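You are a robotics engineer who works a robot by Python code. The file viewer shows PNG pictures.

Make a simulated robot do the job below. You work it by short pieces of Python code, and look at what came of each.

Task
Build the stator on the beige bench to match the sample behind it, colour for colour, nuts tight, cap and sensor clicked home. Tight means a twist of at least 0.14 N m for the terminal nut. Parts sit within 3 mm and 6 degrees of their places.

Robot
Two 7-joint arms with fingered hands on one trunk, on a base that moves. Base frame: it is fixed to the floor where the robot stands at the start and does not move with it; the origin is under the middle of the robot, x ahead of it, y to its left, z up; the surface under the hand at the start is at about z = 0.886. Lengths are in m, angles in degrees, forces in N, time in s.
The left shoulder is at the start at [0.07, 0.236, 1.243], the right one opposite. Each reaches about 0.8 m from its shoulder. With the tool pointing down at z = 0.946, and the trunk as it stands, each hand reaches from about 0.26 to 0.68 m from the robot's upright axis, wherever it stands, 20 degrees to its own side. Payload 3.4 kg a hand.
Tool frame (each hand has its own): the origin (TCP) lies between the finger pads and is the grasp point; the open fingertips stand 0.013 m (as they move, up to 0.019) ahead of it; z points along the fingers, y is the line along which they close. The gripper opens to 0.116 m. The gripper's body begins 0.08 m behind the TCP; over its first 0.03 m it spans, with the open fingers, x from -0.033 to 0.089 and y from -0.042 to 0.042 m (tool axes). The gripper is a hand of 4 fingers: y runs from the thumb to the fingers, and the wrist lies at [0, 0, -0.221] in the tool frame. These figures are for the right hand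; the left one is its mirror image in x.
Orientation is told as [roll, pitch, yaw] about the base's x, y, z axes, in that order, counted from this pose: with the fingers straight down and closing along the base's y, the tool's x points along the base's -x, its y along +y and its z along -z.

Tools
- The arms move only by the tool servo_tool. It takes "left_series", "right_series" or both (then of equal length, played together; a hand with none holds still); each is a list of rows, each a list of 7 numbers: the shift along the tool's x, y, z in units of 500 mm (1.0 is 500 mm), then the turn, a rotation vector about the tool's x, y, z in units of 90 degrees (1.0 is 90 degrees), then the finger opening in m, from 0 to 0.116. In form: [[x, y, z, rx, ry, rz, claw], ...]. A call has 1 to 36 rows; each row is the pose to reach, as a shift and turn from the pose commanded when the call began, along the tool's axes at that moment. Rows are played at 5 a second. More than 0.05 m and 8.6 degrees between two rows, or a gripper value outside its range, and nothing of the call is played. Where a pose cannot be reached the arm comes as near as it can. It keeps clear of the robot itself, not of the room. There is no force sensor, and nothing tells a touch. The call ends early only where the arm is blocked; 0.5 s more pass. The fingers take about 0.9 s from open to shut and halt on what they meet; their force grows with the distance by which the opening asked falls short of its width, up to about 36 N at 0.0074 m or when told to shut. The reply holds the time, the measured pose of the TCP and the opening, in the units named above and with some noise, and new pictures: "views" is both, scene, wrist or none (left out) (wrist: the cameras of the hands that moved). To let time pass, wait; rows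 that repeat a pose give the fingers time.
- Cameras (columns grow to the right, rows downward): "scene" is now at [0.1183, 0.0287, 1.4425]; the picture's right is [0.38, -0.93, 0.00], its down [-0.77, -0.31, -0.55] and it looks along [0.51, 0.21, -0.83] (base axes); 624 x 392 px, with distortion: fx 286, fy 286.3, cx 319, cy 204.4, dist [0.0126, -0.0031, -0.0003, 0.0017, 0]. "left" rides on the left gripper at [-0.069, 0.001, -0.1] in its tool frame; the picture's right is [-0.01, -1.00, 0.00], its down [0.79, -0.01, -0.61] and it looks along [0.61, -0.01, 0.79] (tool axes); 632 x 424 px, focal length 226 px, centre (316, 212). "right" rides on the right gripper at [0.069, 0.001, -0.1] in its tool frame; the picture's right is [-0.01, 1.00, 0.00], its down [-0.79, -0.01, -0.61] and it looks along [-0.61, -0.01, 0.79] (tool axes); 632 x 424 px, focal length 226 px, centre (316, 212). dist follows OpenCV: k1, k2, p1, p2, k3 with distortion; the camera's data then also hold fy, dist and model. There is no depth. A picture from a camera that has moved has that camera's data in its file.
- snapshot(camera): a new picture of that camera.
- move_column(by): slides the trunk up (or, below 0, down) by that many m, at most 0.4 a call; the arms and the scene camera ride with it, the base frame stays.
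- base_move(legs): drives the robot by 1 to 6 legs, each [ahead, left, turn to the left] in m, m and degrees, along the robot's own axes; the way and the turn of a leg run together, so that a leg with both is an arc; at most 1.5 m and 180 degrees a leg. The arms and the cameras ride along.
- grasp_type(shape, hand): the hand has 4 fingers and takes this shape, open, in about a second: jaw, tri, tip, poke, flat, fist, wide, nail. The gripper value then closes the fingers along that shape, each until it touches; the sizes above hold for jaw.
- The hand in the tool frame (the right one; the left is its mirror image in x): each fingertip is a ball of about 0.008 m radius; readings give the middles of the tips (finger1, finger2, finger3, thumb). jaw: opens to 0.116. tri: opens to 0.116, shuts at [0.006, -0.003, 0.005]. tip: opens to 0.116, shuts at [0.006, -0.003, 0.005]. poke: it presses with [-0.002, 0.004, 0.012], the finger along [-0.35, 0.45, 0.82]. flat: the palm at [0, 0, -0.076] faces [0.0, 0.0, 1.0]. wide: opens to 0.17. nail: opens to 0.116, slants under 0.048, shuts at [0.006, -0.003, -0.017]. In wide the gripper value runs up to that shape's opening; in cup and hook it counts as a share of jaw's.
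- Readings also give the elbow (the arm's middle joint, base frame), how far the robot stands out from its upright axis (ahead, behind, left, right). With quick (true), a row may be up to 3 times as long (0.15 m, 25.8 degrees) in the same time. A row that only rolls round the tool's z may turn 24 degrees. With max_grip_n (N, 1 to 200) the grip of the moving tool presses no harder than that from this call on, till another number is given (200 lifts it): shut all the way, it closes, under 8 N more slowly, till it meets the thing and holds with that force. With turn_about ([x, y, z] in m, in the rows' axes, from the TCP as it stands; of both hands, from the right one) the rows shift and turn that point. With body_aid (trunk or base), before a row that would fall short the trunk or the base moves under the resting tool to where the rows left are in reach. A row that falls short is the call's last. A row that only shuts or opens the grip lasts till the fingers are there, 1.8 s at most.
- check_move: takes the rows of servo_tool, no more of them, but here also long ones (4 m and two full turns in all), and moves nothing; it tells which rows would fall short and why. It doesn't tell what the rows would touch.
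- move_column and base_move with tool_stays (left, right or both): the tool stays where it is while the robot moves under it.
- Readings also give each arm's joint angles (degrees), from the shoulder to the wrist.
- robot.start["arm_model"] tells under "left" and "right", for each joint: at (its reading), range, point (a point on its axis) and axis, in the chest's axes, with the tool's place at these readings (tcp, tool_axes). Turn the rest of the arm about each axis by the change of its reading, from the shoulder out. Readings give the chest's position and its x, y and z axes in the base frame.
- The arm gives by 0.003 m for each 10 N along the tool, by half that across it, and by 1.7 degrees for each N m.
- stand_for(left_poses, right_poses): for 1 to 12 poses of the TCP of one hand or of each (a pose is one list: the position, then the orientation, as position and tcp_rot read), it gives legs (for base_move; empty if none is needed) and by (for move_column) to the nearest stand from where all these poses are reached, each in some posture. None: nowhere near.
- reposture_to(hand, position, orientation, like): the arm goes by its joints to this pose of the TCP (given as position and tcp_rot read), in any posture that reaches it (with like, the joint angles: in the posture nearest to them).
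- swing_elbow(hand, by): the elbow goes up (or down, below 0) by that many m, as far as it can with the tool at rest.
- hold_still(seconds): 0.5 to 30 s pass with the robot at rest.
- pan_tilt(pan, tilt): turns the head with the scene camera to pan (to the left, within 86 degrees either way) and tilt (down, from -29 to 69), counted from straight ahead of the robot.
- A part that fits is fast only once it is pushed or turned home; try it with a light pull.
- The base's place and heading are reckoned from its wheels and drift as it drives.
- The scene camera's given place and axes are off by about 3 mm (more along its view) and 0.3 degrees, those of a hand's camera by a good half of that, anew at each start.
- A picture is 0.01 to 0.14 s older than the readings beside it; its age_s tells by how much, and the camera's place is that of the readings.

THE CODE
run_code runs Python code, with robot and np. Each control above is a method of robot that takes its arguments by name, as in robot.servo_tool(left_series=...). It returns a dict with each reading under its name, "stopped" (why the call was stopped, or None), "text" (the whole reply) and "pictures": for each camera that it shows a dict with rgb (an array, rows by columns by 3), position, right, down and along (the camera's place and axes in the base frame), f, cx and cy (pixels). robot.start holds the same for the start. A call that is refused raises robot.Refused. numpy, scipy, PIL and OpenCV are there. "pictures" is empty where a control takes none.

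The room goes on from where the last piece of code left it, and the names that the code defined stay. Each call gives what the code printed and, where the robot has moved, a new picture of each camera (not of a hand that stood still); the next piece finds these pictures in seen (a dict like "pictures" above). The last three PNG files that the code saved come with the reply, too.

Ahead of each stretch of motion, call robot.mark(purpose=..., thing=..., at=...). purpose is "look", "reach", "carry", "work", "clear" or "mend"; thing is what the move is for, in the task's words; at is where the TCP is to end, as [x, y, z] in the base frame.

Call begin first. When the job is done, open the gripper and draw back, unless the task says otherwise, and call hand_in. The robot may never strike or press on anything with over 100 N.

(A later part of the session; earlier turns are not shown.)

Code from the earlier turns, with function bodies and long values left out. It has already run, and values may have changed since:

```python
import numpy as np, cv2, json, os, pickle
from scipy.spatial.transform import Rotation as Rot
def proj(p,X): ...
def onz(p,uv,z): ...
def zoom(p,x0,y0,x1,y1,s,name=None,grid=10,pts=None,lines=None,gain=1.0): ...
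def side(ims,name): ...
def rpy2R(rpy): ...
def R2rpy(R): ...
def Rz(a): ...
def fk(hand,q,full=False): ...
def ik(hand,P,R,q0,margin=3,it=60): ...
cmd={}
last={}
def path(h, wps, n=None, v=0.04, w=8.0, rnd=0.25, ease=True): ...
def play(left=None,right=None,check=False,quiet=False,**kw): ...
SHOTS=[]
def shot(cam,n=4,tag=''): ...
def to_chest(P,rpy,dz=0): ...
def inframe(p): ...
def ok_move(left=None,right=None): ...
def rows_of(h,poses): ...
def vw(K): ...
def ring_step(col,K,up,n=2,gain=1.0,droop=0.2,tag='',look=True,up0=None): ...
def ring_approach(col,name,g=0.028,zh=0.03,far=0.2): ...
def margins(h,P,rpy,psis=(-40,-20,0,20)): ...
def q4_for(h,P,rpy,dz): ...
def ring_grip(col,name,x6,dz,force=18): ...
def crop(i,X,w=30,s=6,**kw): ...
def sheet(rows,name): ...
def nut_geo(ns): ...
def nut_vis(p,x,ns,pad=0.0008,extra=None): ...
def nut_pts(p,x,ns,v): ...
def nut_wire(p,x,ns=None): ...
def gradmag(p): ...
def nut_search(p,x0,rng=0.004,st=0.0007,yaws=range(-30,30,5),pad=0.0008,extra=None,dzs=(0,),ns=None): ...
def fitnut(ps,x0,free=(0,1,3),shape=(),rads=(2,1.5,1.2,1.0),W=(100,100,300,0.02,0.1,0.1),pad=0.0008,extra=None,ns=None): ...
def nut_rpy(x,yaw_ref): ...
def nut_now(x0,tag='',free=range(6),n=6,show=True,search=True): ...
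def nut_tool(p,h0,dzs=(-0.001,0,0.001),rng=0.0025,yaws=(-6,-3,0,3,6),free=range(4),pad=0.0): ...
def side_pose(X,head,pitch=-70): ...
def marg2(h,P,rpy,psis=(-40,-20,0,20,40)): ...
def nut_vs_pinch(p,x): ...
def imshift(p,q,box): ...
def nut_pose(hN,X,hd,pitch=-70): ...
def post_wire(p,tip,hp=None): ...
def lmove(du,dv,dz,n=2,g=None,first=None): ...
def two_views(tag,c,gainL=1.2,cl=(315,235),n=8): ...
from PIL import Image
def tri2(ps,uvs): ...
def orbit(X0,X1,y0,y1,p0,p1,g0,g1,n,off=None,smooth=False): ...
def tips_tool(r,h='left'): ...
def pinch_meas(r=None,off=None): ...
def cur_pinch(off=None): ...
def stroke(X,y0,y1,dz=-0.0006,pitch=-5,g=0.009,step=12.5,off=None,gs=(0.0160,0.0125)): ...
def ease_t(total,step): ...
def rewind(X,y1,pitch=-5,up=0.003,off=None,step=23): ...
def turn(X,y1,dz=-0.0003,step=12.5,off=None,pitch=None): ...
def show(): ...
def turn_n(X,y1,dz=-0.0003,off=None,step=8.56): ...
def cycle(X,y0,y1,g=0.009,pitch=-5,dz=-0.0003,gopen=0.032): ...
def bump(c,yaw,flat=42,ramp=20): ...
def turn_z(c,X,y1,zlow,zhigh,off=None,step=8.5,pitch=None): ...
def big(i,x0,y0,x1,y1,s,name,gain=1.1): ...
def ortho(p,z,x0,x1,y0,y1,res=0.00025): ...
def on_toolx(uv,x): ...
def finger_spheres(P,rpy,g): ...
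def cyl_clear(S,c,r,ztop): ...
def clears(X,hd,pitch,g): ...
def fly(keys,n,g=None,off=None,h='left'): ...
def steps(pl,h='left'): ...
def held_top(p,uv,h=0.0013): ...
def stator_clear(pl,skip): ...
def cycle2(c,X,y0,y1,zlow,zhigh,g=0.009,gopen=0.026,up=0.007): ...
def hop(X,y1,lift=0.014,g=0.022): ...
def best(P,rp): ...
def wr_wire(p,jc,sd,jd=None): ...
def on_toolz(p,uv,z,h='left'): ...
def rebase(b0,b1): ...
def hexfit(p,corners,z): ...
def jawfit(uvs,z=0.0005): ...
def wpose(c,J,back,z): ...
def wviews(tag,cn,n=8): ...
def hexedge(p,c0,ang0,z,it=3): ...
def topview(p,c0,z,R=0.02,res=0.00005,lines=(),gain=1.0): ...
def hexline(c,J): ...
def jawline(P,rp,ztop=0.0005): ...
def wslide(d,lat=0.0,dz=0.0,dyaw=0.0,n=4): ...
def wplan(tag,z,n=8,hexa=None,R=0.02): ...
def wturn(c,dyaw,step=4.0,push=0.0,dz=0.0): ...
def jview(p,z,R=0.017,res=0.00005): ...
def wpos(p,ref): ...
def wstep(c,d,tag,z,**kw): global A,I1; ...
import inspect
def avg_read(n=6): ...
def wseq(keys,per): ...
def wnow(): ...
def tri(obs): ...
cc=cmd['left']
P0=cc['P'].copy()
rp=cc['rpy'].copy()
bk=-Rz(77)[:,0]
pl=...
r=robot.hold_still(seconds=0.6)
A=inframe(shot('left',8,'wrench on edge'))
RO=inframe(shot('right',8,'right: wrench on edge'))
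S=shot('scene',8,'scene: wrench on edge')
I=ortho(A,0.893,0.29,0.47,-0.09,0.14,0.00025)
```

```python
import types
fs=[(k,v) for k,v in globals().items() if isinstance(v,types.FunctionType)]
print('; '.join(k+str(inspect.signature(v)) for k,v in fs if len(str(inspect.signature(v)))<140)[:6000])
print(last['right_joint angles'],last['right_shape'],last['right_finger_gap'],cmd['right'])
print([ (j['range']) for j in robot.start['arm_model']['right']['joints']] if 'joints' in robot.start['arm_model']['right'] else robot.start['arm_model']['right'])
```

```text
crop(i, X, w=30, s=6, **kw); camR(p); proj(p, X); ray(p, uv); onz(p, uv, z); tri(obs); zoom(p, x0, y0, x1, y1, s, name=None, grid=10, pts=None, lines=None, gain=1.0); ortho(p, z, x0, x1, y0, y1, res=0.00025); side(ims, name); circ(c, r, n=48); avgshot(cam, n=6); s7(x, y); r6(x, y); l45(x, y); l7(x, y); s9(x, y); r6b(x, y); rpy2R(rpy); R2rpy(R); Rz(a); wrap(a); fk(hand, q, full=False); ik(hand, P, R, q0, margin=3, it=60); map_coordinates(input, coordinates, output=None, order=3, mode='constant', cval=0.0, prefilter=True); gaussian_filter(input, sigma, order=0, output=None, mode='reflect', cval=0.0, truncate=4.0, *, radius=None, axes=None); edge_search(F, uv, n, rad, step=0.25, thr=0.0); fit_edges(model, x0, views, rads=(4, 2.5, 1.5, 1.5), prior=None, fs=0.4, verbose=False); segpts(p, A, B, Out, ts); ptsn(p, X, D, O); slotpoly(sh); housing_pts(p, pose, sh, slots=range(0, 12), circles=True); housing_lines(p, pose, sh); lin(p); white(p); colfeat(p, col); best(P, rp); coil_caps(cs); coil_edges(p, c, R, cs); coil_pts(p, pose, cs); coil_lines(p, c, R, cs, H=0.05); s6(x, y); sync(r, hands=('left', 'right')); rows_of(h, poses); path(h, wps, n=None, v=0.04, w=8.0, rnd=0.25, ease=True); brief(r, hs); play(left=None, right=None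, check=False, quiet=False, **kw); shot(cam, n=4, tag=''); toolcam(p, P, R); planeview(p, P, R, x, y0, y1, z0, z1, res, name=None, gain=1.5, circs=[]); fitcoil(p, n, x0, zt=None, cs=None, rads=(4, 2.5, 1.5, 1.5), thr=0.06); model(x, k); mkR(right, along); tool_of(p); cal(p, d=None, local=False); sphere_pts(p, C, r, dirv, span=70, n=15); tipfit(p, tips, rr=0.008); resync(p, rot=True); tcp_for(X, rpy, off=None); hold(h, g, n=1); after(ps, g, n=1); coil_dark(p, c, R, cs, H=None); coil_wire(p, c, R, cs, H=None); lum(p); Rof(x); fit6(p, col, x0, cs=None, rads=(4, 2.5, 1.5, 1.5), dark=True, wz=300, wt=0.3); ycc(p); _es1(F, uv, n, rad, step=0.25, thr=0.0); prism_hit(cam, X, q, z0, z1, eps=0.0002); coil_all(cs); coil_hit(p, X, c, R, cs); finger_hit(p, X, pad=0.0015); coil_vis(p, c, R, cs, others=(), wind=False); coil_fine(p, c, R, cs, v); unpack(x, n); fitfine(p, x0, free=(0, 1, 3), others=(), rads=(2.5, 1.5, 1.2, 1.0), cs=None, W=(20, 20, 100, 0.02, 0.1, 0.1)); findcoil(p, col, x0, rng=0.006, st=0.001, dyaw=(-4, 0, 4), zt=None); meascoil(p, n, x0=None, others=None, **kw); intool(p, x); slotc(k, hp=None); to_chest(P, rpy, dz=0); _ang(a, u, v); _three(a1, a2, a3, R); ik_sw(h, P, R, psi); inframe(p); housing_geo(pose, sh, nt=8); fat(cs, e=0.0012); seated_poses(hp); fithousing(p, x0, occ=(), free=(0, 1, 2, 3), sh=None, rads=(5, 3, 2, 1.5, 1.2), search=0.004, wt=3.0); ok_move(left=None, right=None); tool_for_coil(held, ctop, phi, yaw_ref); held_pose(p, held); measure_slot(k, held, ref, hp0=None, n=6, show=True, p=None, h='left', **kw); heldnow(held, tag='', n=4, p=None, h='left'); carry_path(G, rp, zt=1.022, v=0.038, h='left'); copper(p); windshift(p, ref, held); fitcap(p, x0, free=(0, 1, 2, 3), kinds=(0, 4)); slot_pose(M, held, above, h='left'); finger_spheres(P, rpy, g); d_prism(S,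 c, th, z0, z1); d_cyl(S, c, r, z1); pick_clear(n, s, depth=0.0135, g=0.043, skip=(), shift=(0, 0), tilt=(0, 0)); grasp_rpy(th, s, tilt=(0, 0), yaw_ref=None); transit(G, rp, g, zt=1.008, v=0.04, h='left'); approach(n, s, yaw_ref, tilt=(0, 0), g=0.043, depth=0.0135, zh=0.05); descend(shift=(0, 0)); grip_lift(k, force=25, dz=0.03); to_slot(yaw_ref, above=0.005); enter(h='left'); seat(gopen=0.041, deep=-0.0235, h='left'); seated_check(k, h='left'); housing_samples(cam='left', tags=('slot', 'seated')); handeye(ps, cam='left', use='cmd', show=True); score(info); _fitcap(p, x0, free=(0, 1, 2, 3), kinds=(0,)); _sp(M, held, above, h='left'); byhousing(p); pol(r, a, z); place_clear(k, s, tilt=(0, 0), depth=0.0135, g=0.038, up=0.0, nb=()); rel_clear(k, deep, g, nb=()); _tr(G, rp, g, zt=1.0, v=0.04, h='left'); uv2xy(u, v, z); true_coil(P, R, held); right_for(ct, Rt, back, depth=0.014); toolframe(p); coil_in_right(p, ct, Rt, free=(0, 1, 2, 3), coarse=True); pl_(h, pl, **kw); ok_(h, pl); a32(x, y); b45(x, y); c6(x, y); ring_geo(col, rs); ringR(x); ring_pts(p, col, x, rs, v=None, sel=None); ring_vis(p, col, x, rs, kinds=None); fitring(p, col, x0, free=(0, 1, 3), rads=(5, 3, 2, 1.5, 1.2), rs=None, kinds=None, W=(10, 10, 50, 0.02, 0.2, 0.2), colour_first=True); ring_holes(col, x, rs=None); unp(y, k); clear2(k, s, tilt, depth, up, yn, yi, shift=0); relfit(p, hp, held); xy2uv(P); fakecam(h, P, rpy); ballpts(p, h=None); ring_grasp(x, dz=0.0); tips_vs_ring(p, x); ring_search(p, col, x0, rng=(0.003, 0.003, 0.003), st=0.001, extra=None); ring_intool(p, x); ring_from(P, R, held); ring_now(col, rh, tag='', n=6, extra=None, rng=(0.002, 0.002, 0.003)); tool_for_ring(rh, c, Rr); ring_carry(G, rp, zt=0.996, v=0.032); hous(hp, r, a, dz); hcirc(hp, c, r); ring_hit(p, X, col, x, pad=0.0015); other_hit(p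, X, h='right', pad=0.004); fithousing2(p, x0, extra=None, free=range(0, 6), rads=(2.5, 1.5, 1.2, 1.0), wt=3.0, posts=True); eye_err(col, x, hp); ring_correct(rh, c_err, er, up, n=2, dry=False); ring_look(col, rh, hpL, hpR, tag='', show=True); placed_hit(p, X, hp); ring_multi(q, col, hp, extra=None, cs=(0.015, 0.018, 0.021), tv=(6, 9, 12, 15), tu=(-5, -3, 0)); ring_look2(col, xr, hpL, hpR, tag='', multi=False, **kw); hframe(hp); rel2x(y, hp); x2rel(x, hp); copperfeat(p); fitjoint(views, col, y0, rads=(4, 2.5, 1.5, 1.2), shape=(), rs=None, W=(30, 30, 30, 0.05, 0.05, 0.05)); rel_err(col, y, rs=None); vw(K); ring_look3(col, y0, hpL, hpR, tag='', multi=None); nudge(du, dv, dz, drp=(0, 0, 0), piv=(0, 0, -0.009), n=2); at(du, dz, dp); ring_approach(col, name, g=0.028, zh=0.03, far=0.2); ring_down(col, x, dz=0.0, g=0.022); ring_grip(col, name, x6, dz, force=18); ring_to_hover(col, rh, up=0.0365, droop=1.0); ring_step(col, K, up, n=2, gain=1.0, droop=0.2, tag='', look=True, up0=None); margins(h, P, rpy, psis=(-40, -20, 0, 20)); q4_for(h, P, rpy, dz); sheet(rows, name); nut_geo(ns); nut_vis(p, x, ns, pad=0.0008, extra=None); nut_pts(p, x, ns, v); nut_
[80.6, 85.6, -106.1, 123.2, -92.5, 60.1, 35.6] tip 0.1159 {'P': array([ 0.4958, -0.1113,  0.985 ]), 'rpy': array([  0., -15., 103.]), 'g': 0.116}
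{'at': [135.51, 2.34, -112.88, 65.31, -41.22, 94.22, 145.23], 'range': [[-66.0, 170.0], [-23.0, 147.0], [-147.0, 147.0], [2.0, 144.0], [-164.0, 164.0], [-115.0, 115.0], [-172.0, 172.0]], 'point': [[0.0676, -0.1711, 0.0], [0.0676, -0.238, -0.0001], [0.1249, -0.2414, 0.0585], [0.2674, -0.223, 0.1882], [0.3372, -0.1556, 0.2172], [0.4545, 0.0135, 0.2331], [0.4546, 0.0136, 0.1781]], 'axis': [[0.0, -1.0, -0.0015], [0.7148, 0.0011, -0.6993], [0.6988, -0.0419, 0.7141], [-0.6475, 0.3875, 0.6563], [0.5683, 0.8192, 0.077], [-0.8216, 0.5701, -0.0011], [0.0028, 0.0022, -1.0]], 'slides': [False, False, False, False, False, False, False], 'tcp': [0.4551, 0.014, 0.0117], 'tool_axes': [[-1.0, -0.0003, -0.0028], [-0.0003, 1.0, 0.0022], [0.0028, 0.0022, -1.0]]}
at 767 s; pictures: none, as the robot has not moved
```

```python
s='; '.join(k+str(inspect.signature(v)) for k,v in fs if len(str(inspect.signature(v)))<140); print(s[6000:9500])
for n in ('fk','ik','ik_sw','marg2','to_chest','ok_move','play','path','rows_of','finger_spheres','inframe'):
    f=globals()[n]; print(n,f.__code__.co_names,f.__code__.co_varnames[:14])
Pq=np.array(last['right_position']); print(fk('right',np.array(last['right_joint angles'])), to_chest(Pq,last['right_tcp_rot']))
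print(marg2('right',cmd['right']['P'],cmd['right']['rpy']))
```

```text
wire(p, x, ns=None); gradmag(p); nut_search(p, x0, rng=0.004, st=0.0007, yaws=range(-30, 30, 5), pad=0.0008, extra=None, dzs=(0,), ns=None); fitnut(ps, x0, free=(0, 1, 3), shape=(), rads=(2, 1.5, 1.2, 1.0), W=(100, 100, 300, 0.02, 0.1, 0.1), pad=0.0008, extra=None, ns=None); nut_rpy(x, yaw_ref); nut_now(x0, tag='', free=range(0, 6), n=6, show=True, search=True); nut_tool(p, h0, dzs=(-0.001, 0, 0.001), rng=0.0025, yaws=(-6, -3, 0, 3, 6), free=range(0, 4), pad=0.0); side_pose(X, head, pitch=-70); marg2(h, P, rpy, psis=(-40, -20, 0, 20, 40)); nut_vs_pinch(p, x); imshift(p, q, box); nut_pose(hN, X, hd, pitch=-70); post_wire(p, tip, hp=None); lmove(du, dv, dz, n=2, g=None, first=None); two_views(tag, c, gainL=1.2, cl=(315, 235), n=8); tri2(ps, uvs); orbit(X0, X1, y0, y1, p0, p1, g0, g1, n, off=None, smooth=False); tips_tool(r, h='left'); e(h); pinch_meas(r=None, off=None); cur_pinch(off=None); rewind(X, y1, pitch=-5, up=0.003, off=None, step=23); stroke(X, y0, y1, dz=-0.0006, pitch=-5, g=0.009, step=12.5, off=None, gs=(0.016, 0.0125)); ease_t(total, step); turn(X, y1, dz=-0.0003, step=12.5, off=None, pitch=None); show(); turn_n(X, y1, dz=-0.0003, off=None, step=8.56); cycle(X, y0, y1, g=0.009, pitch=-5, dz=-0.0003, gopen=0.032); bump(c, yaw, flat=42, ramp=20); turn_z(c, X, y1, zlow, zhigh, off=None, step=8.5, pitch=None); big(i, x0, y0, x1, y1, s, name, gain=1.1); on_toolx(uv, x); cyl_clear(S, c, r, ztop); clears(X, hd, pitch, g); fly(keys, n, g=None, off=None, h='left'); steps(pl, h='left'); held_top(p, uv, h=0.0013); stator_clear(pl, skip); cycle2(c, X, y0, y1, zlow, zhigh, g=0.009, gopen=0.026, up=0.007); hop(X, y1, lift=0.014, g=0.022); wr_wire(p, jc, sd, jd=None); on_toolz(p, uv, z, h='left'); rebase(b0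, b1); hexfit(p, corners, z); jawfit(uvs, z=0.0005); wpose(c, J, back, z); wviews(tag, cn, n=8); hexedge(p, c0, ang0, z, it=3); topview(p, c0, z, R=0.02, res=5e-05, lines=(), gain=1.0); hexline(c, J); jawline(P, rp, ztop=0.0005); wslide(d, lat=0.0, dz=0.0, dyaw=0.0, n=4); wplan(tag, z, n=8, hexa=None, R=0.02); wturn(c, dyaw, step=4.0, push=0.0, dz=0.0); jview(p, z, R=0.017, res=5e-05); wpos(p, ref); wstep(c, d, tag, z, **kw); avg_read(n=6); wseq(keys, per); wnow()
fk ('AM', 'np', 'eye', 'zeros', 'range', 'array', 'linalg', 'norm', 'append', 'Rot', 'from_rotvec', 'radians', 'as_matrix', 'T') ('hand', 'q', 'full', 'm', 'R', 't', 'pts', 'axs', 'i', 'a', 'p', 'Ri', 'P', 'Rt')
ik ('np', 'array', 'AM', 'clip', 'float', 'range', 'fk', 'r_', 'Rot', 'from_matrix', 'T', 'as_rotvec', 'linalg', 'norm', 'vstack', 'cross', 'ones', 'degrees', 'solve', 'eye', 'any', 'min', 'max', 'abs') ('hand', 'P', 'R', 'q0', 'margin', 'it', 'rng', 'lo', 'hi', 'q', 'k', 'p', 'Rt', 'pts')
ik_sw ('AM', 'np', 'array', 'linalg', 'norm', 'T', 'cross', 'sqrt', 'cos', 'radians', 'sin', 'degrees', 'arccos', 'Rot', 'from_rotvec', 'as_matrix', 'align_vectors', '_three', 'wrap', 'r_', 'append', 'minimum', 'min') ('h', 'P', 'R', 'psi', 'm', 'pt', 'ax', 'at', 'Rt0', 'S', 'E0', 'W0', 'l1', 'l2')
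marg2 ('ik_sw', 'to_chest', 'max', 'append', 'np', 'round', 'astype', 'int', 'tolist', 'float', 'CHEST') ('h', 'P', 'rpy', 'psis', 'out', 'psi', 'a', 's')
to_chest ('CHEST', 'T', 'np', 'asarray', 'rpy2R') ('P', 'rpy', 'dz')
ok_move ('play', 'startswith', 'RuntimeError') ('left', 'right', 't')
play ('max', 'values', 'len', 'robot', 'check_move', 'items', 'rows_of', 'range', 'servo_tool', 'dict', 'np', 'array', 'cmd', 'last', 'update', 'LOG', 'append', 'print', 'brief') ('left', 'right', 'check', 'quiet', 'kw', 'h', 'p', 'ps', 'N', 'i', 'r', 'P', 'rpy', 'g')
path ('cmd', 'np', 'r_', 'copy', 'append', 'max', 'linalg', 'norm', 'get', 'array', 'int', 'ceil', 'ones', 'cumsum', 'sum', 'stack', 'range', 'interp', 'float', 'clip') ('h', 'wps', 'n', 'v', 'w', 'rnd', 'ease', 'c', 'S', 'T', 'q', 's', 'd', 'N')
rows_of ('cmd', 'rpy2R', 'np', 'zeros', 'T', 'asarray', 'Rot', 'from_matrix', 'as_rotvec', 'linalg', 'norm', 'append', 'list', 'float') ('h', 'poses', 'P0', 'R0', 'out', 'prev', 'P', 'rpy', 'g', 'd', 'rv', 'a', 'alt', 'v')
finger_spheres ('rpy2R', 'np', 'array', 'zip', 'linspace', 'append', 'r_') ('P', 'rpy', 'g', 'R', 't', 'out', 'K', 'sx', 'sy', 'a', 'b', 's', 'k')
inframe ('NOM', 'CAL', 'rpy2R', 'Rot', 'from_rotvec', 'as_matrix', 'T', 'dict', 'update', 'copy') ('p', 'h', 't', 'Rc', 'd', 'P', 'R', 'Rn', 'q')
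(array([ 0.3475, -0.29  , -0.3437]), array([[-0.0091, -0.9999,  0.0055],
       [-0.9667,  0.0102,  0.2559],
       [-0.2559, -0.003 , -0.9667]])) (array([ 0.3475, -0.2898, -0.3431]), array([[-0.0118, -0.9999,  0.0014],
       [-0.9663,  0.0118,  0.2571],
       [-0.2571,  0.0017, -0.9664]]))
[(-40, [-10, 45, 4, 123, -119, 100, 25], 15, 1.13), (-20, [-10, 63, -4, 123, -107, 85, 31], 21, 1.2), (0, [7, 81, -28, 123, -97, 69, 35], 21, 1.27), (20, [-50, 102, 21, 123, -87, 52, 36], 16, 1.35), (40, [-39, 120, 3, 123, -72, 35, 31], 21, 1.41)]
at 767 s; pictures: none, as the robot has not moved
```

```python
def Wframe(head,roll,pit=0.0):
    """columns a,l,n ; roll>0 lifts the left side; pit>0 lifts the jaw"""
    return Rz(head)@Rot.from_euler('y',-pit,degrees=True).as_matrix()@Rot.from_euler('x',roll,degrees=True).as_matrix()
def left_on(O,W,s=0.060,dn=0.0035):
    a,l,n=W.T; return O-s*a+dn*n, np.stack([-a,l,-n],1)
def right_on(O,W,s=0.127,dl=0.005):
    a,l,n=W.T; return O-s*a+dl*l, np.stack([-a,-n,-l],1)
print(R2rpy(left_on(np.zeros(3),Wframe(71,0))[1]),R2rpy(right_on(np.zeros(3),Wframe(71,90))[1]))
res=[]
for head in (100,120,140,160):
  for roll in (0,15,30):
    for (x,y,z) in ((0.42,0.0,1.03),(0.48,0.0,1.03),(0.42,0.06,1.05),(0.48,0.06,1.05),(0.45,-0.06,1.03),(0.52,0.0,1.05)):
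        W=Wframe(head,roll); O=np.array([x,y,z])+0.06*W[:,0]
        Pl,Rl=left_on(O,W); Pr,Rr=right_on(O,W)
        try:
            ml=marg2('left',Pl,R2rpy(Rl)); mr=marg2('right',Pr,R2rpy(Rr),psis=(-60,-40,-20,0,20))
        except Exception as ex: continue
        if not ml or not mr: continue
        bl=max(ml,key=lambda t:t[2]); br=max(mr,key=lambda t:t[2])
        res.append((min(bl[2],br[2]),head,roll,(x,y,z),bl[:3],br))
res.sort(key=lambda t:-t[0])
for t in res[:14]: print(t)
print([t for t in res if t[2]==0][:6])
```

```text
[ 0.  0. 71.] [-0.  0. 71.]
(24, 160, 15, (0.48, 0.06, 1.05), (0, [85, 5, -95, 87, 95, -73, -42], 28), (-60, [-21, 21, 10, 120, -92, 59, -68], 24, 1.08))
(22, 160, 0, (0.42, 0.06, 1.05), (0, [85, -1, -96, 98, 85, -85, -23], 22), (-60, [-34, 13, 11, 119, -71, 60, -93], 25, 1.09))
(22, 160, 30, (0.48, 0.0, 1.03), (-20, [67, 0, -83, 78, 89, -72, -51], 23), (-60, [-19, 20, 19, 122, -103, 75, -60], 22, 1.08))
(20, 160, 15, (0.42, 0.0, 1.03), (-20, [68, -3, -86, 92, 76, -83, -31], 20), (-60, [-33, 8, 25, 123, -87, 74, -80], 21, 1.09))
(18, 140, 0, (0.48, 0.06, 1.05), (-20, [71, -5, -82, 84, 70, -97, -57], 18), (-60, [-38, 14, 7, 122, -68, 35, -98], 22, 1.1))
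(18, 160, 0, (0.48, 0.06, 1.05), (-20, [71, -5, -82, 84, 70, -97, -37], 18), (-60, [-21, 18, 8, 110, -70, 58, -90], 34, 1.08))
(18, 160, 30, (0.52, 0.0, 1.05), (-20, [71, -5, -80, 66, 93, -75, -58], 18), (-60, [-10, 25, 16, 116, -102, 76, -56], 28, 1.08))
(17, 160, 30, (0.48, 0.06, 1.05), (0, [82, 12, -96, 88, 107, -63, -54], 35), (-60, [-16, 24, 7, 127, -110, 68, -48], 17, 1.08))
(15, 140, 0, (0.42, 0.06, 1.05), (0, [85, -1, -96, 98, 85, -85, -43], 22), (-60, [-50, 8, 8, 129, -66, 39, -106], 15, 1.13))
(15, 160, 15, (0.48, 0.0, 1.03), (-20, [70, -8, -83, 76, 78, -82, -42], 15), (-60, [-22, 17, 20, 114, -86, 71, -77], 30, 1.08))
(14, 100, 0, (0.48, 0.06, 1.05), (-20, [71, -5, -82, 84, 70, -97, -97], 18), (-60, [-16, 52, -58, 130, 96, 72, 103], 14, 1.14))
(14, 120, 0, (0.48, 0.06, 1.05), (-20, [71, -5, -82, 84, 70, -97, -77], 18), (-60, [-48, 25, -8, 130, 34, 13, 157], 14, 1.14))
(14, 160, 15, (0.42, 0.06, 1.05), (0, [85, 9, -96, 103, 91, -71, -31], 32), (-60, [-34, 16, 12, 130, -92, 60, -72], 14, 1.09))
(14, 160, 30, (0.45, -0.06, 1.03), (-20, [68, -9, -86, 76, 87, -69, -44], 14), (-60, [-24, 15, 32, 122, -97, 86, -68], 22, 1.08))
[(22, 160, 0, (0.42, 0.06, 1.05), (0, [85, -1, -96, 98, 85, -85, -23], 22), (-60, [-34, 13, 11, 119, -71, 60, -93], 25, 1.09)), (18, 140, 0, (0.48, 0.06, 1.05), (-20, [71, -5, -82, 84, 70, -97, -57], 18), (-60, [-38, 14, 7, 122, -68, 35, -98], 22, 1.1)), (18, 160, 0, (0.48, 0.06, 1.05), (-20, [71, -5, -82, 84, 70, -97, -37], 18), (-60, [-21, 18, 8, 110, -70, 58, -90], 34, 1.08)), (15, 140, 0, (0.42, 0.06, 1.05), (0, [85, -1, -96, 98, 85, -85, -43], 22), (-60, [-50, 8, 8, 129, -66, 39, -106], 15, 1.13)), (14, 100, 0, (0.48, 0.06, 1.05), (-20, [71, -5, -82, 84, 70, -97, -97], 18), (-60, [-16, 52, -58, 130, 96, 72, 103], 14, 1.14)), (14, 120, 0, (0.48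, 0.06, 1.05), (-20, [71, -5, -82, 84, 70, -97, -77], 18), (-60, [-48, 25, -8, 130, 34, 13, 157], 14, 1.14))]
at 767 s; pictures: none, as the robot has not moved
```

```python
def plane_of(p,uvs):
    o=np.array(p['position']); D=np.array([np.ravel(onz(p,uv,0.8))-o for uv in uvs]); D/=np.linalg.norm(D,axis=1)[:,None]
    n=np.linalg.svd(D)[2][-1]; return n,n@o
nA,dA=plane_of(A,[(346.2,118),(337.3,153),(331.3,178),(325.3,203),(318,236)])
nR,dR=plane_of(RO,[(356.5,246),(365,239),(380.5,227.5),(388.5,221.5),(405,209.5),(413,203.5),(422,197)])
nR2,dR2=plane_of(RO,[(356,234.5),(370,224.5),(396,205.5),(414,191)])
for y in (0.06,0.03,0.0,-0.022,-0.045):
    X=np.linalg.solve(np.array([nA,nR,[0,1,0]]),[dA,dR,y]); X2=np.linalg.solve(np.array([[0.947,-0.32,0],nR2,[0,1,0]]),[X@[0.947,-0.32,0]+0.0015,dR2,y]); print(X.round(4),X2.round(4),proj(S,X).round(1))
print('rail end',tri([(A,(327.5,268)),(RO,(463,137))]))
print(np.ravel(onz(A,(327.5,268),0.89)))
```

```text
[0.3991 0.06   0.9089] [0.4007 0.06   0.8933] [[408.9 324.9]]
[0.3888 0.03   0.907 ] [0.3904 0.03   0.8925] [[420.4 339. ]]
[0.3786 0.     0.9052] [0.3801 0.     0.8917] [[432.4 353.8]]
[ 0.371  -0.022   0.9038] [ 0.3726 -0.022   0.8911] [[441.5 365.1]]
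[ 0.3632 -0.045   0.9024] [ 0.3647 -0.045   0.8904] [[451.5 377.3]]
rail end (array([ 0.3626, -0.1165,  0.8894]), [[-0.7, 0.7], [-1.6, -0.3]])
[ 0.3638 -0.1145  0.89  ]
at 767 s; pictures: none, as the robot has not moved
```

```python
O0=np.array([0.4105,0.0935,0.9030]); W0=Wframe(71.1,90,2.5)
def rpy_near(R,ref):
    r=np.array(R2rpy(R),float); r[2]+=360*np.round((ref[2]-r[2])/360); return r
Pg,Rg=right_on(O0,W0,s=0.141); rg=rpy_near(Rg,cmd['right']['rpy']); print(Pg,rg)
def right_way(XH,head,roll,n=20,g=0.0,lift=0.035):
    WH=Wframe(head,roll); OH=np.array(XH)+0.06*WH[:,0]; PH,_=right_on(OH,WH,s=0.141)
    out=[]; s=np.sin(np.linspace(0.25,np.pi-0.2,n))**0.5; T=np.cumsum(s)/s.sum(); ref=rg
    for t in T:
        tr=np.clip((t-0.12)/0.88,0,1); th=np.clip((t-0.3)/0.7,0,1); tz=np.clip(t/0.55,0,1); tz=1-(1-tz)**1.6
        W=Wframe(71.1+(head-71.1)*tr,90+(roll-90)*th,2.5*(1-tr)); _,R=right_on(OH,W); P=Pg+(PH-Pg)*[tr,tr,tz]; ref=rpy_near(R,ref); out.append((P,ref,g))
    return out,OH,WH
for XH,head,roll in (((0.47,0.05,1.04),160,15),((0.46,0.04,1.03),155,18),((0.46,0.04,1.03),165,15)):
    way,OH,WH=right_way(XH,head,roll)
    pl=[(Pg+[0,0,0.03],rg,0.026),(Pg,rg,0.026)]+way
    t=robot.check_move(right_series=rows_of('right',pl)); print(XH,head,roll,t['text'][:500])
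    q=np.array(last['right_joint angles'],float); qs=[]
    for P,rp,g in path('right',[(Pg+[0,0,0.03],rg,0.026),(Pg,rg,0.026)])+way:
        o=ik('right',*to_chest(P,rp),q); q=o[0] if isinstance(o,tuple) else o; qs.append(q.copy())
    print(np.round(qs[::4]).astype(int).tolist(),np.round(qs[-1]))
    Pl,Rl=left_on(OH,WH); print(marg2('left',Pl,R2rpy(Rl)),R2rpy(Rl))
```

```text
[ 0.3648 -0.04    0.9018] [-0.  -2.5 71.1]
(0.47, 0.05, 1.04) 160 15 right hand would fall short: row 6, 9, 10, 11, 12, 13, 14, 15, 16, 17, 18, 19, 20, 21, 22 (row 6: joint 4 at its end (1 is at the shoulder); short by 0.01 m and 2.0 degrees; another posture of the arm reaches the last pose; with body_aid the robot looks for a place from which the rows are in reach)
right fingertips at the last pose, as now bent (base frame): [[0.558, -0.002, 0.977], [0.523, 0.011, 0.977], [0.535, 0.043, 1.104], [0.57, 0.03, 1.105]]
Traceback (most recent call last):
  File "code307", line 17, in <module>
    for P,rp,g in path('right',[(Pg+[0,0,0.03],rg,0.026),(Pg,rg,0.026)])+way:
                  ~~~~^^^^^^^^^^^^^^^^^^^^^^^^^^^^^^^^^^^^^^^^^^^^^^^^^^
ValueError: The truth value of an array with more than one element is ambiguous. Use a.any() or a.all()
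at 767 s; pictures: scene
```

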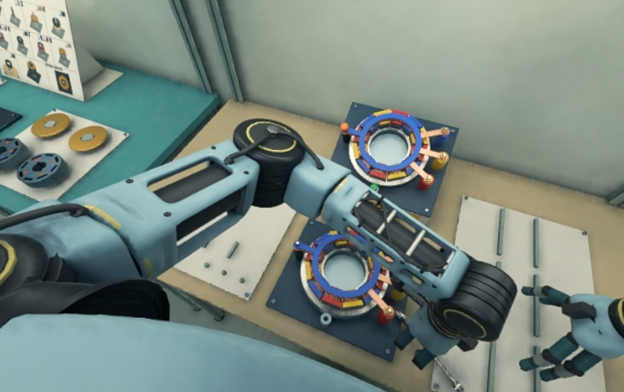

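```python
from scipy.interpolate import PchipInterpolator as PC
POSTS=[(0.3853,0.1093,0.013,0.966),(0.4453,0.1083,0.013,0.970),(0.498,0.1362,0.013,0.974),(0.416,0.229,0.075,0.962)]
def wr_pts(O,W):
    a,l,n=W.T; return np.array([O-s*a+w*l for s,w in ((0,-0.004),(0.004,0.014),(0.015,0.015),(0.015,-0.014),(0.04,0.008),(0.04,-0.008),(0.08,0.007),(0.08,-0.007),(0.12,0.006),(0.12,-0.006),(0.16,0.01),(0.16,-0.01),(0.17,0))])
def post_clear(X):
    return min(np.hypot(np.maximum(np.hypot(X[:,0]-x,X[:,1]-y)-r,0),np.maximum(X[:,2]-z,0)).min() for x,y,r,z in POSTS)
def right_way(XH,head,roll,n=19,g=0.0):
    WH=Wframe(head,roll); OH=np.array(XH)+0.06*WH[:,0]; PH,_=right_on(OH,WH,s=0.141)
    K=np.array([np.r_[Pg,71.1,90,2.5],np.r_[Pg+[0.002,-0.003,0.013],71.1,90,2.5],np.r_[0.395,-0.06,0.932,77,90,2],np.r_[0.47,-0.06,0.965,108,74,1],np.r_[0.525,-0.02,1.005,137,45,0],np.r_[PH,head,roll,0]])
    f=PC([0,2,4.3,9.2,14,18.5],K); out=[]; ref=rg; cl=[]
    for t in list(np.arange(1,n))+[18.5]:
        k=f(t); W=Wframe(*k[3:]); _,R=right_on(OH,W); ref=rpy_near(R,ref); out.append((k[:3],ref,g)); O=k[:3]+0.141*W[:,0]-0.005*W[:,1]; cl.append(round(post_clear(wr_pts(O,W))*1000))
    return out,OH,WH,cl
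for XH,head,roll in (((0.47,0.04,1.03),160,15),((0.48,0.04,1.02),155,18)):
    way,OH,WH,cl=right_way(XH,head,roll); print(cl)
    pl=[(Pg+[0,0,0.03],rg,0.026),(Pg,rg,0.026)]+way
    t=robot.check_move(right_series=rows_of('right',pl)); print(XH,head,roll,t['text'][:600])
    print('max step deg',max(np.degrees(Rot.from_matrix(rpy2R(a[1]).T@rpy2R(b[1])).magnitude()) for a,b in zip(way[:-1],way[1:])))
    q=np.array(last['right_joint angles'],float); qs=[]
    for P,rp,g in pl:
        o=ik('right',*to_chest(P,rp),q); q=o[0] if isinstance(o,tuple) else o; qs.append(q.copy())
    print(np.round(qs[::3]).astype(int).tolist(),np.round(qs[-1]))
    Pl,Rl=left_on(OH,WH); print(marg2('left',Pl,R2rpy(Rl)),R2rpy(Rl))
```

```text
[18, 20, 24, 24, 20, 18, 18, 20, 23, 26, 25, 25, 25, 29, 36, 44, 51, 59, 64]
(0.47, 0.04, 1.03) 160 15 every row is in reach
right fingertips at the last pose, as now bent (base frame): [[0.558, -0.012, 0.967], [0.523, 0.001, 0.967], [0.535, 0.033, 1.094], [0.57, 0.02, 1.095]]
max step deg 8.911755236328348
[[70, 65, -117, 141, -133, 69, 119], [68, 65, -118, 139, -136, 67, 119], [75, 70, -117, 138, -126, 67, 100], [80, 72, -117, 139, -132, 66, 81], [82, 80, -119, 141, -145, 54, 63], [70, 86, -110, 137, -161, 29, 53], [2, 84, -44, 125, -161, -5, 37]] [  22.   81.  -65.  115. -161.  -23.   34.]
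[(-40, [55, -2, -69, 86, 63, -96, -45], 19, 1.18), (-20, [69, 1, -83, 86, 78, -83, -41], 24, 1.23), (0, [83, 1, -97, 86, 93, -71, -40], 24, 1.29), (20, [97, -2, -111, 86, 110, -58, -43], 21, 1.35), (40, [109, -9, -124, 86, 130, -47, -51], 14, 1.4)] [ 15.   0. 160.]
[18, 20, 24, 24, 20, 18, 18, 20, 23, 26, 25, 26, 26, 29, 34, 40, 45, 50, 52]
(0.48, 0.04, 1.02) 155 18 every row is in reach
right fingertips at the last pose, as now bent (base frame): [[0.562, -0.023, 0.958], [0.528, -0.007, 0.958], [0.545, 0.031, 1.083], [0.58, 0.014, 1.084]]
max step deg 8.998946033135997
[[70, 65, -117, 141, -133, 69, 119], [68, 65, -118, 139, -136, 67, 119], [75, 70, -117, 138, -126, 67, 100], [80, 72, -117, 139, -132, 66, 81], [82, 80, -119, 141, -145, 54, 63], [70, 86, -110, 137, -161, 29, 53], [-7, 83, -35, 125, -161, -1, 37]] [   4.   80.  -47.  117. -161.  -16.   34.]
[(-40, [55, -3, -68, 81, 66, -93, -54], 20, 1.18), (-20, [68, 1, -83, 81, 81, -81, -51], 24, 1.23), (0, [82, 1, -98, 81, 97, -69, -51], 24, 1.28), (20, [95, -3, -112, 81, 114, -57, -54], 20, 1.34), (40, [107, -9, -126, 81, 136, -47, -63], 14, 1.39)] [ 18.   0. 155.]
at 767 s; pictures: scene
```

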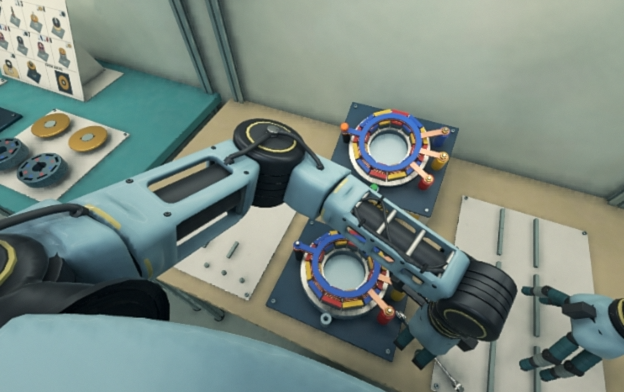

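```python
HO=((0.475,0.04,1.03),160,15)
way,OH,WH,cl=right_way(*HO,n=19)
Pl,Rl=left_on(OH,WH); rl=rpy_near(Rl,[0,0,-200]); Pwait=Pl+0.05*WH[:,2]
def curve(h,keys,N=None):
    """keys: (t,P,rpy,g), t in rows"""
    c=cmd[h]; T=[0]+[k[0] for k in keys]; K=np.array([np.r_[c['P'],c['rpy'],c['g']]]+[np.r_[k[1],k[2],k[3]] for k in keys])
    f=PC(T,K); N=N or int(np.ceil(T[-1])); return [(v[:3],v[3:6],float(np.clip(v[6],0,0.116))) for v in (f(min(t,T[-1])) for t in range(1,N+1))]
cl_=cmd['left']; cr_=cmd['right']
L=curve('left',[(2.5,cl_['P']+[0.002,0.003,0.028],cl_['rpy']+[0,0,9],0.034),(8,[0.44,0.065,1.06],[8,0,-236],0.032),(13.4,Pwait,rl,0.030)],16)
Rr=curve('right',[(3,cr_['P']+[-0.003,-0.002,-0.001],cr_['rpy']+[0,1,-3],0.10),(9,[0.43,-0.095,0.955],[0,-7,83],0.05),(15.4,Pg+[0,0,0.028],rg,0.026)],16)
print(steps(L),steps(Rr,'right'))
ok_move(L,Rr)
robot.mark(purpose='mend',thing='wrench',at=Rr[-1][0].tolist())
r=play(L,Rr)
RO=inframe(shot('right',8,'right: over wrench')); A=inframe(shot('left',8,'left waits'))
ax=np.array([O0-s*W0[:,0]+w*W0[:,1] for s,w in ((0.04,0.0078),(0.08,0.007),(0.12,0.0063),(0.145,0.006))])
zoom(RO,250,20,390,260,4,grid=10,pts=proj(RO,ax)).save('a.png')
```

```text
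(np.float64(0.0191), np.float64(7.32)) (np.float64(0.0153), np.float64(3.64))
left t 770.7 pos [0.4789, 0.0515, 1.0813] rot [15.0, 0.0, 159.8] gap 0.0309 | cmd [0.4797 0.053  1.0817] [  15.    0. -200.] q [73.5, 2.3, -79.3, 87.7, 82.5, -87.5, -40.5] chestz 1.3309  
right t 770.7 pos [0.3651, -0.0437, 0.9308] rot [0.0, -2.3, 70.7] gap 0.0272 | cmd [ 0.3648 -0.04    0.9298] [-0.  -2.5 71.1] q [66.2, 66.4, -114.3, 141.8, -135.4, 69.7, 118.1] chestz 1.3309
at 771 s; pictures: scene, right, left, a.png
```

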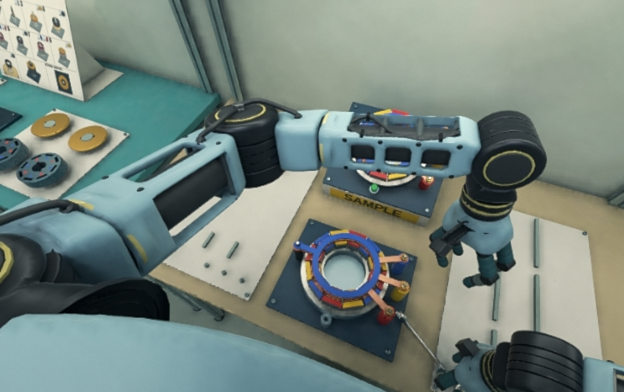

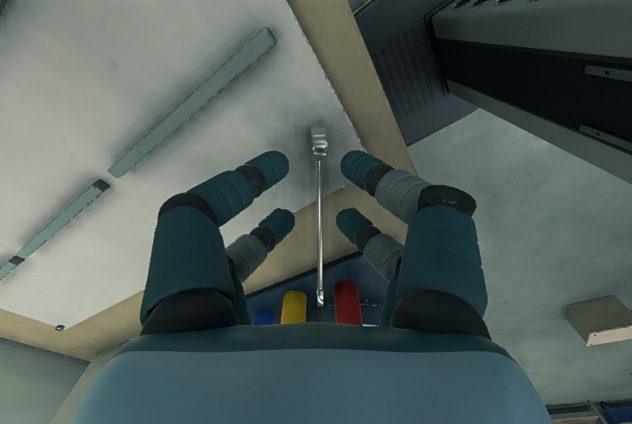

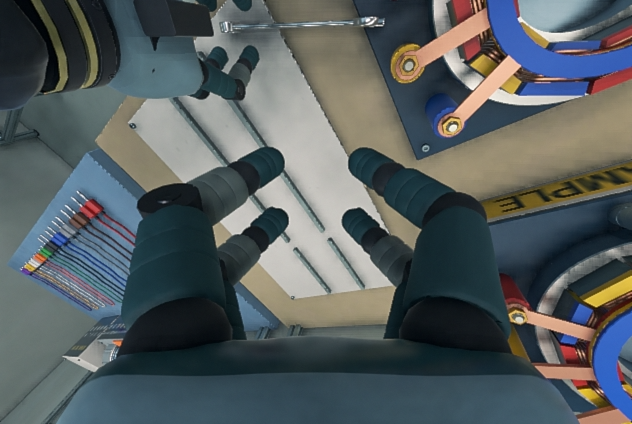

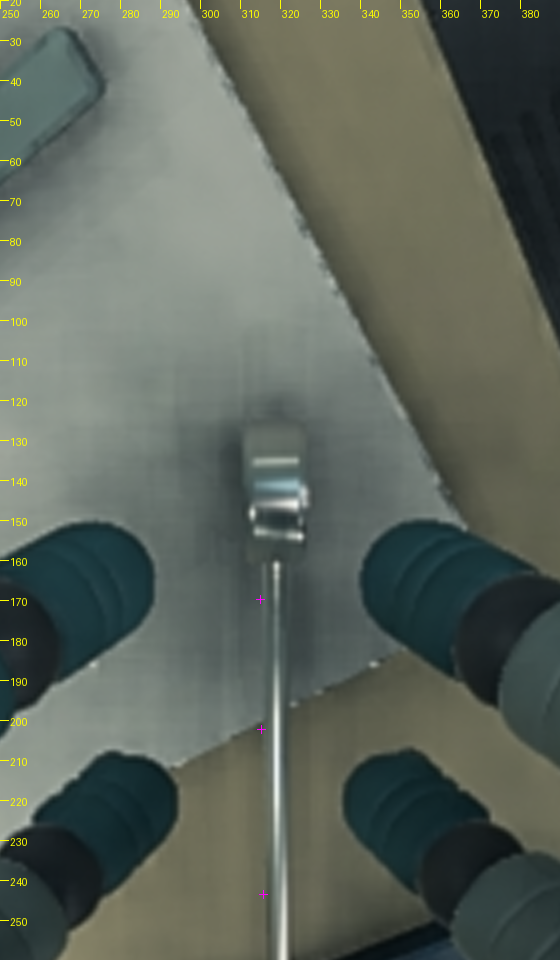

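```python
for z in (0.033,0.035,0.037): print(z,[on_toolz(None,uv,z,'right').round(4).tolist() for uv in ((318.7,125.5),(318.7,142.5),(318.7,160),(311,140),(326.5,140))])
print([on_toolz(None,uv,0.029,'right').round(4).tolist() for uv in ((319,165),(319.4,200),(320.2,240),(320.6,258))])
print(np.array(last['right_fingertips'])*1000)
print([on_toolz(None,uv,0.005,'right').round(4).tolist() for uv in ((288.5,165),(340,165),(294.5,220),(335.5,220))])
# ring by two views
print(tri([(RO,(318.7,142.5)),(A,(226,26.5))]))
zoom(A,190,0,400,110,6,grid=10).save('a.png')
```

```text
0.033 [[-0.0281, -0.0019, 0.033], [-0.0181, -0.002, 0.033], [-0.0068, -0.0022, 0.033], [-0.0196, 0.0026, 0.033], [-0.0197, -0.0067, 0.033]]
0.035 [[-0.0275, -0.0019, 0.035], [-0.0174, -0.0021, 0.035], [-0.0059, -0.0023, 0.035], [-0.0189, 0.0026, 0.035], [-0.019, -0.0068, 0.035]]
0.037 [[-0.0269, -0.0019, 0.037], [-0.0166, -0.0021, 0.037], [-0.005, -0.0023, 0.037], [-0.0182, 0.0027, 0.037], [-0.0182, -0.0069, 0.037]]
[[-0.0053, -0.0024, 0.029], [0.0212, -0.0031, 0.029], [0.06, -0.0045, 0.029], [0.0817, -0.0053, 0.029]]
[[ 19.1  21.    4. ]
 [-18.7  20.6   4.7]
 [-18.6 -21.4   4.4]
 [ 19.  -21.2   4.7]]
[[-0.0168, 0.0136, 0.005], [-0.017, -0.0126, 0.005], [0.0195, 0.0123, 0.005], [0.0193, -0.0126, 0.005]]
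(array([ 0.3562, -0.0597,  0.9014]), [[-1.1, -0.0], [-0.1, -0.8]])
at 771 s; pictures: a.png
```

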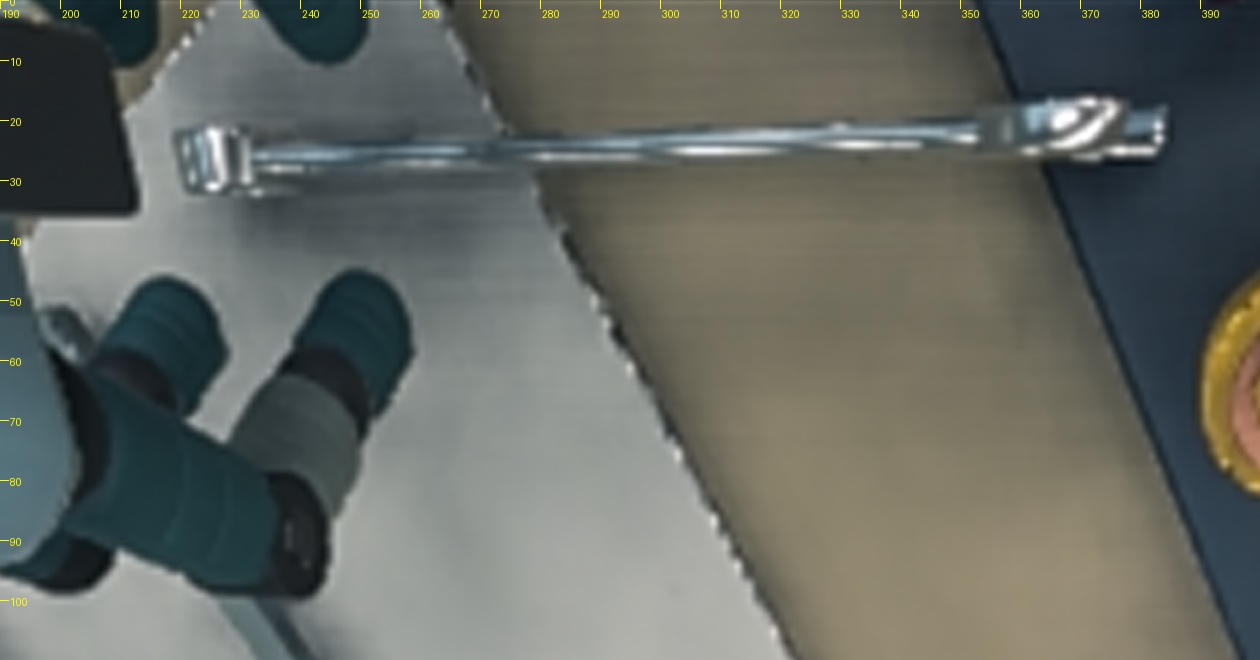

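```python
Pg2=Pg+0.0024*Rz(161.1)[:,0]+[0,0,0.0000]; rg2=rg+[0,0,0.6]
Rr=curve('right',[(1.5,Pg2+[0,0,0.019],rg2,0.026),(4.4,Pg2,rg2,0.026)])
ok_move(None,Rr); robot.mark(purpose='mend',thing='wrench',at=Pg2.tolist()); r=play(None,Rr)
RO=inframe(shot('right',8,'right: around wrench')); A=inframe(shot('left',8,'left waits 2'))
side([zoom(RO,270,120,370,260,6,grid=10),zoom(A,190,0,290,70,9,grid=10)],'a.png')
print(np.array(last['right_fingertips'])*1000)
```

```text
right t 772.2 pos [0.3622, -0.0409, 0.9019] rot [0.1, -2.3, 71.4] gap 0.0275 | cmd [ 0.3625 -0.0392  0.9018] [-0.  -2.5 71.7] q [62.7, 63.5, -115.3, 137.3, -139.1, 66.9, 118.7] chestz 1.3309  
[[ 19.1  21.    4. ]
 [-18.7  20.6   4.7]
 [-18.6 -21.4   4.4]
 [ 19.  -21.2   4.7]]
at 772 s; pictures: scene, right, a.png
```

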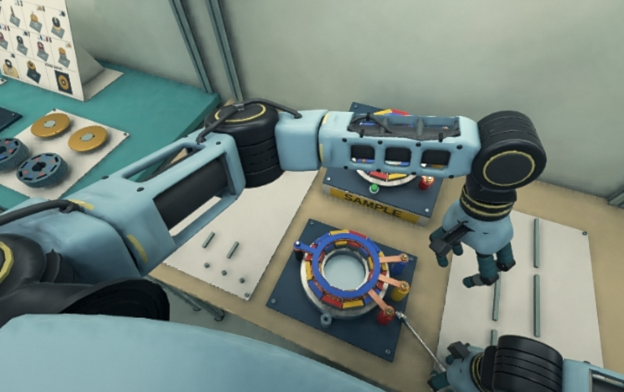

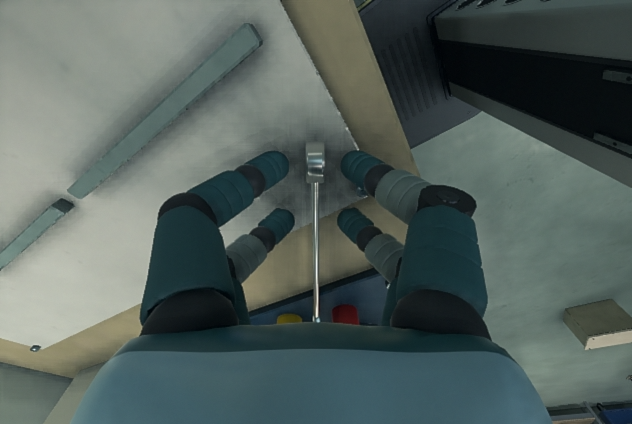

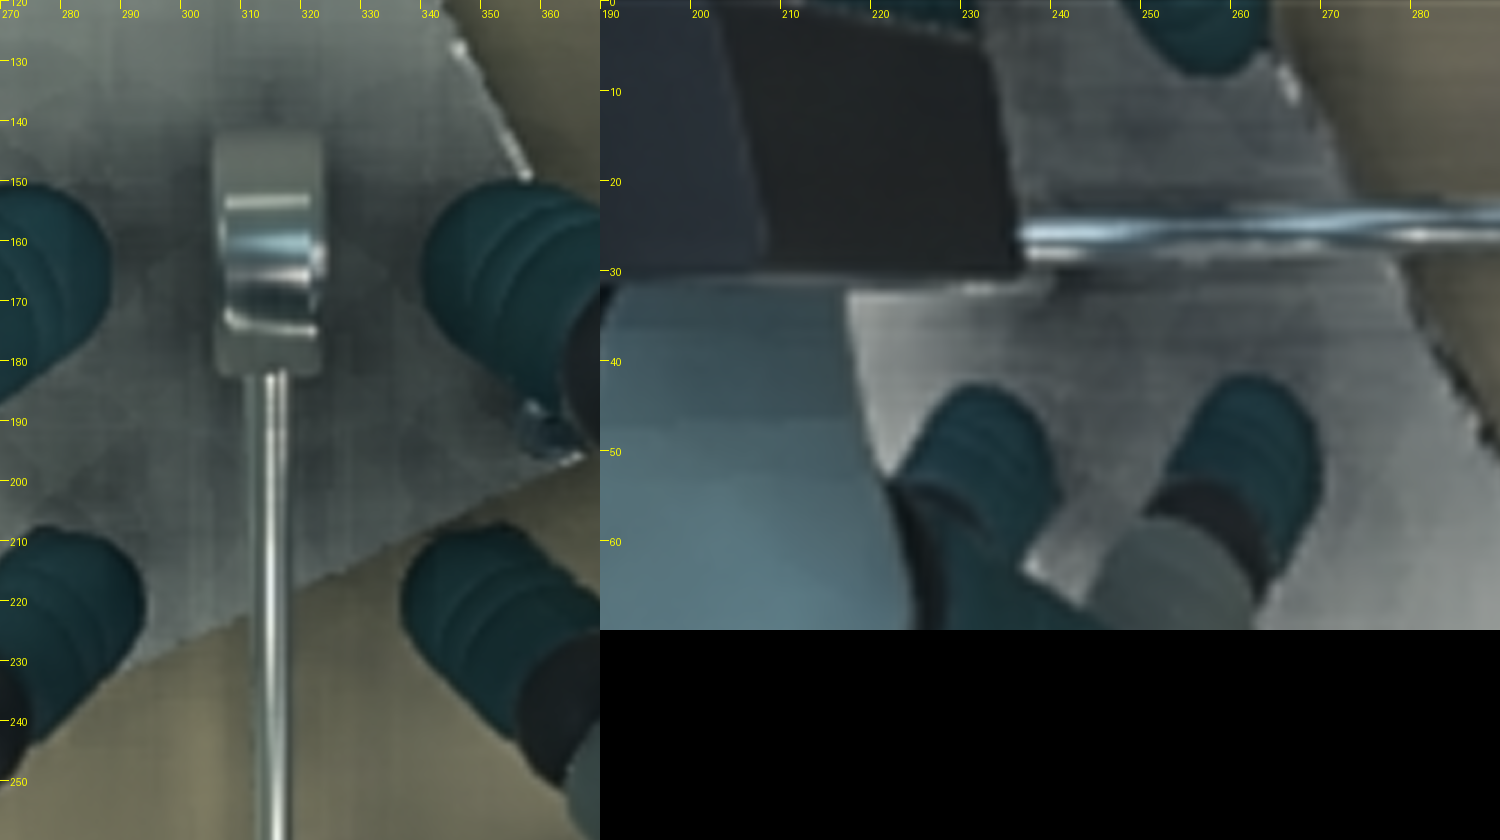

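```python
Rr=[(Pg2,rg2,0.014),(Pg2,rg2,0.0)]
ok_move(None,Rr); r=play(None,Rr,max_grip_n=16); print(np.array(last['right_fingertips'])*1000)
RO0=inframe(shot('right',8,'right: wrench pinched'))
zoom(RO0,270,120,370,330,5,grid=10).save('a.png')
```

```text
right t 774.3 pos [0.3622, -0.0407, 0.9021] rot [0.2, -2.5, 71.2] gap 0.0018 | cmd [ 0.3625 -0.0392  0.9018] [-0.  -2.5 71.7] q [62.6, 63.7, -115.4, 137.3, -139.2, 66.7, 118.6] chestz 1.3309  
[[ 19.3   3.5   3.2]
 [-19.1   6.8   3.3]
 [-19.2  -8.7   4.3]
 [ 19.9  -5.2   3.8]]
at 774 s; pictures: scene, right, a.png
```

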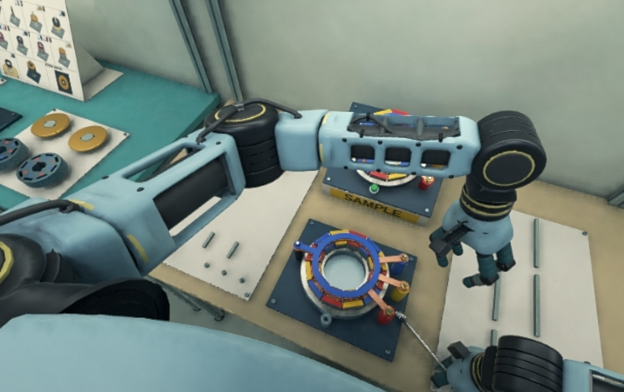

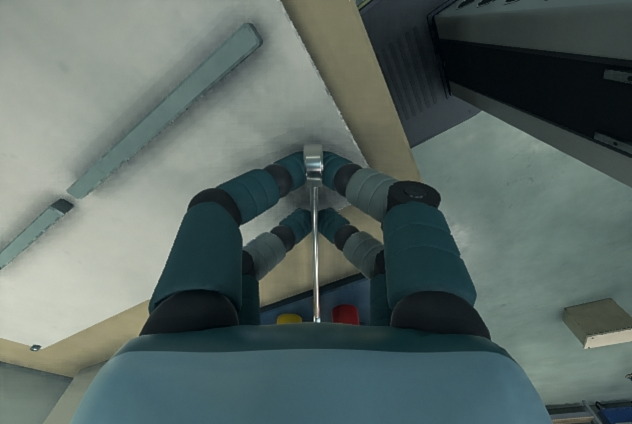

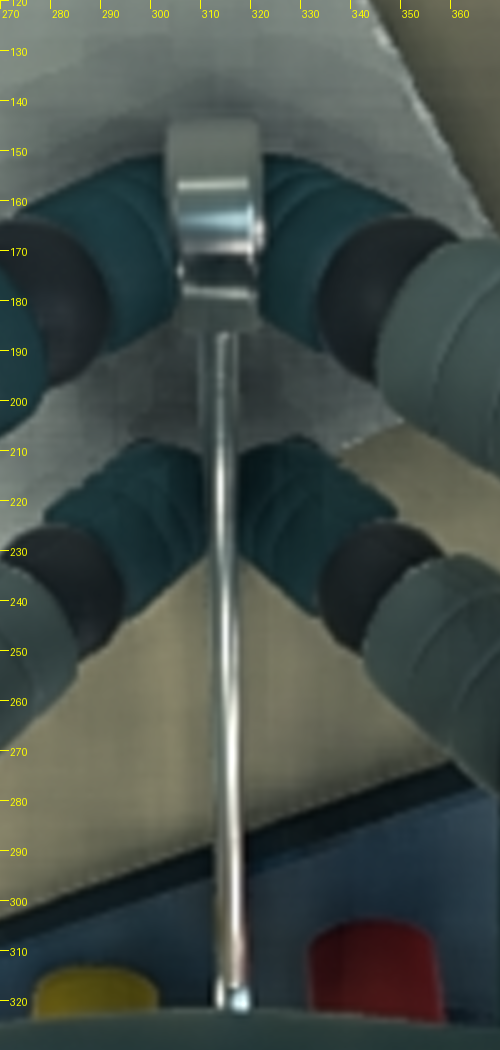

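```python
Pg=Pg2.copy(); rg=rg2.copy()
way,OH,WH,cl=right_way(*HO,n=19)
Rr=way[:3]; ok_move(None,Rr); robot.mark(purpose='mend',thing='wrench',at=way[-1][0].tolist()); r=play(None,Rr); print(np.array(last['right_fingertips'])*1000)
RO=inframe(shot('right',8,'right: wrench lifted')); S=shot('scene',6,'scene: wrench lifted'); A=inframe(shot('left',6,'left waits 3'))
side([zoom(RO0,270,120,370,330,4,grid=10),zoom(RO,270,120,370,330,4,grid=10)],'a.png')
Wn=Wframe(cmd['right']['rpy'][2],90,2.3); On=np.array(last['right_position'])+0.141*Wn[:,0]-0.005*Wn[:,1]
side([zoom(A,170,0,410,110,4,grid=10,pts=proj(A,wr_pts(On,Wn))),zoom(S,380,290,490,392,5,grid=10,pts=proj(S,wr_pts(On,Wn)))],'b.png')
```

```text
right t 775.6 pos [0.3732, -0.0518, 0.9236] rot [-0.1, -2.2, 72.4] gap 0.0015 | cmd [ 0.3739 -0.0502  0.9222] [-0.  -2.4 72.6] q [65.7, 68.2, -113.9, 140.0, -134.9, 68.0, 113.4] chestz 1.3309  
[[ 19.    3.6   4.4]
 [-19.1   6.8   3.3]
 [-19.2  -8.7   4.3]
 [ 19.9  -5.2   3.8]]
at 776 s; pictures: scene, right, a.png, b.png
```

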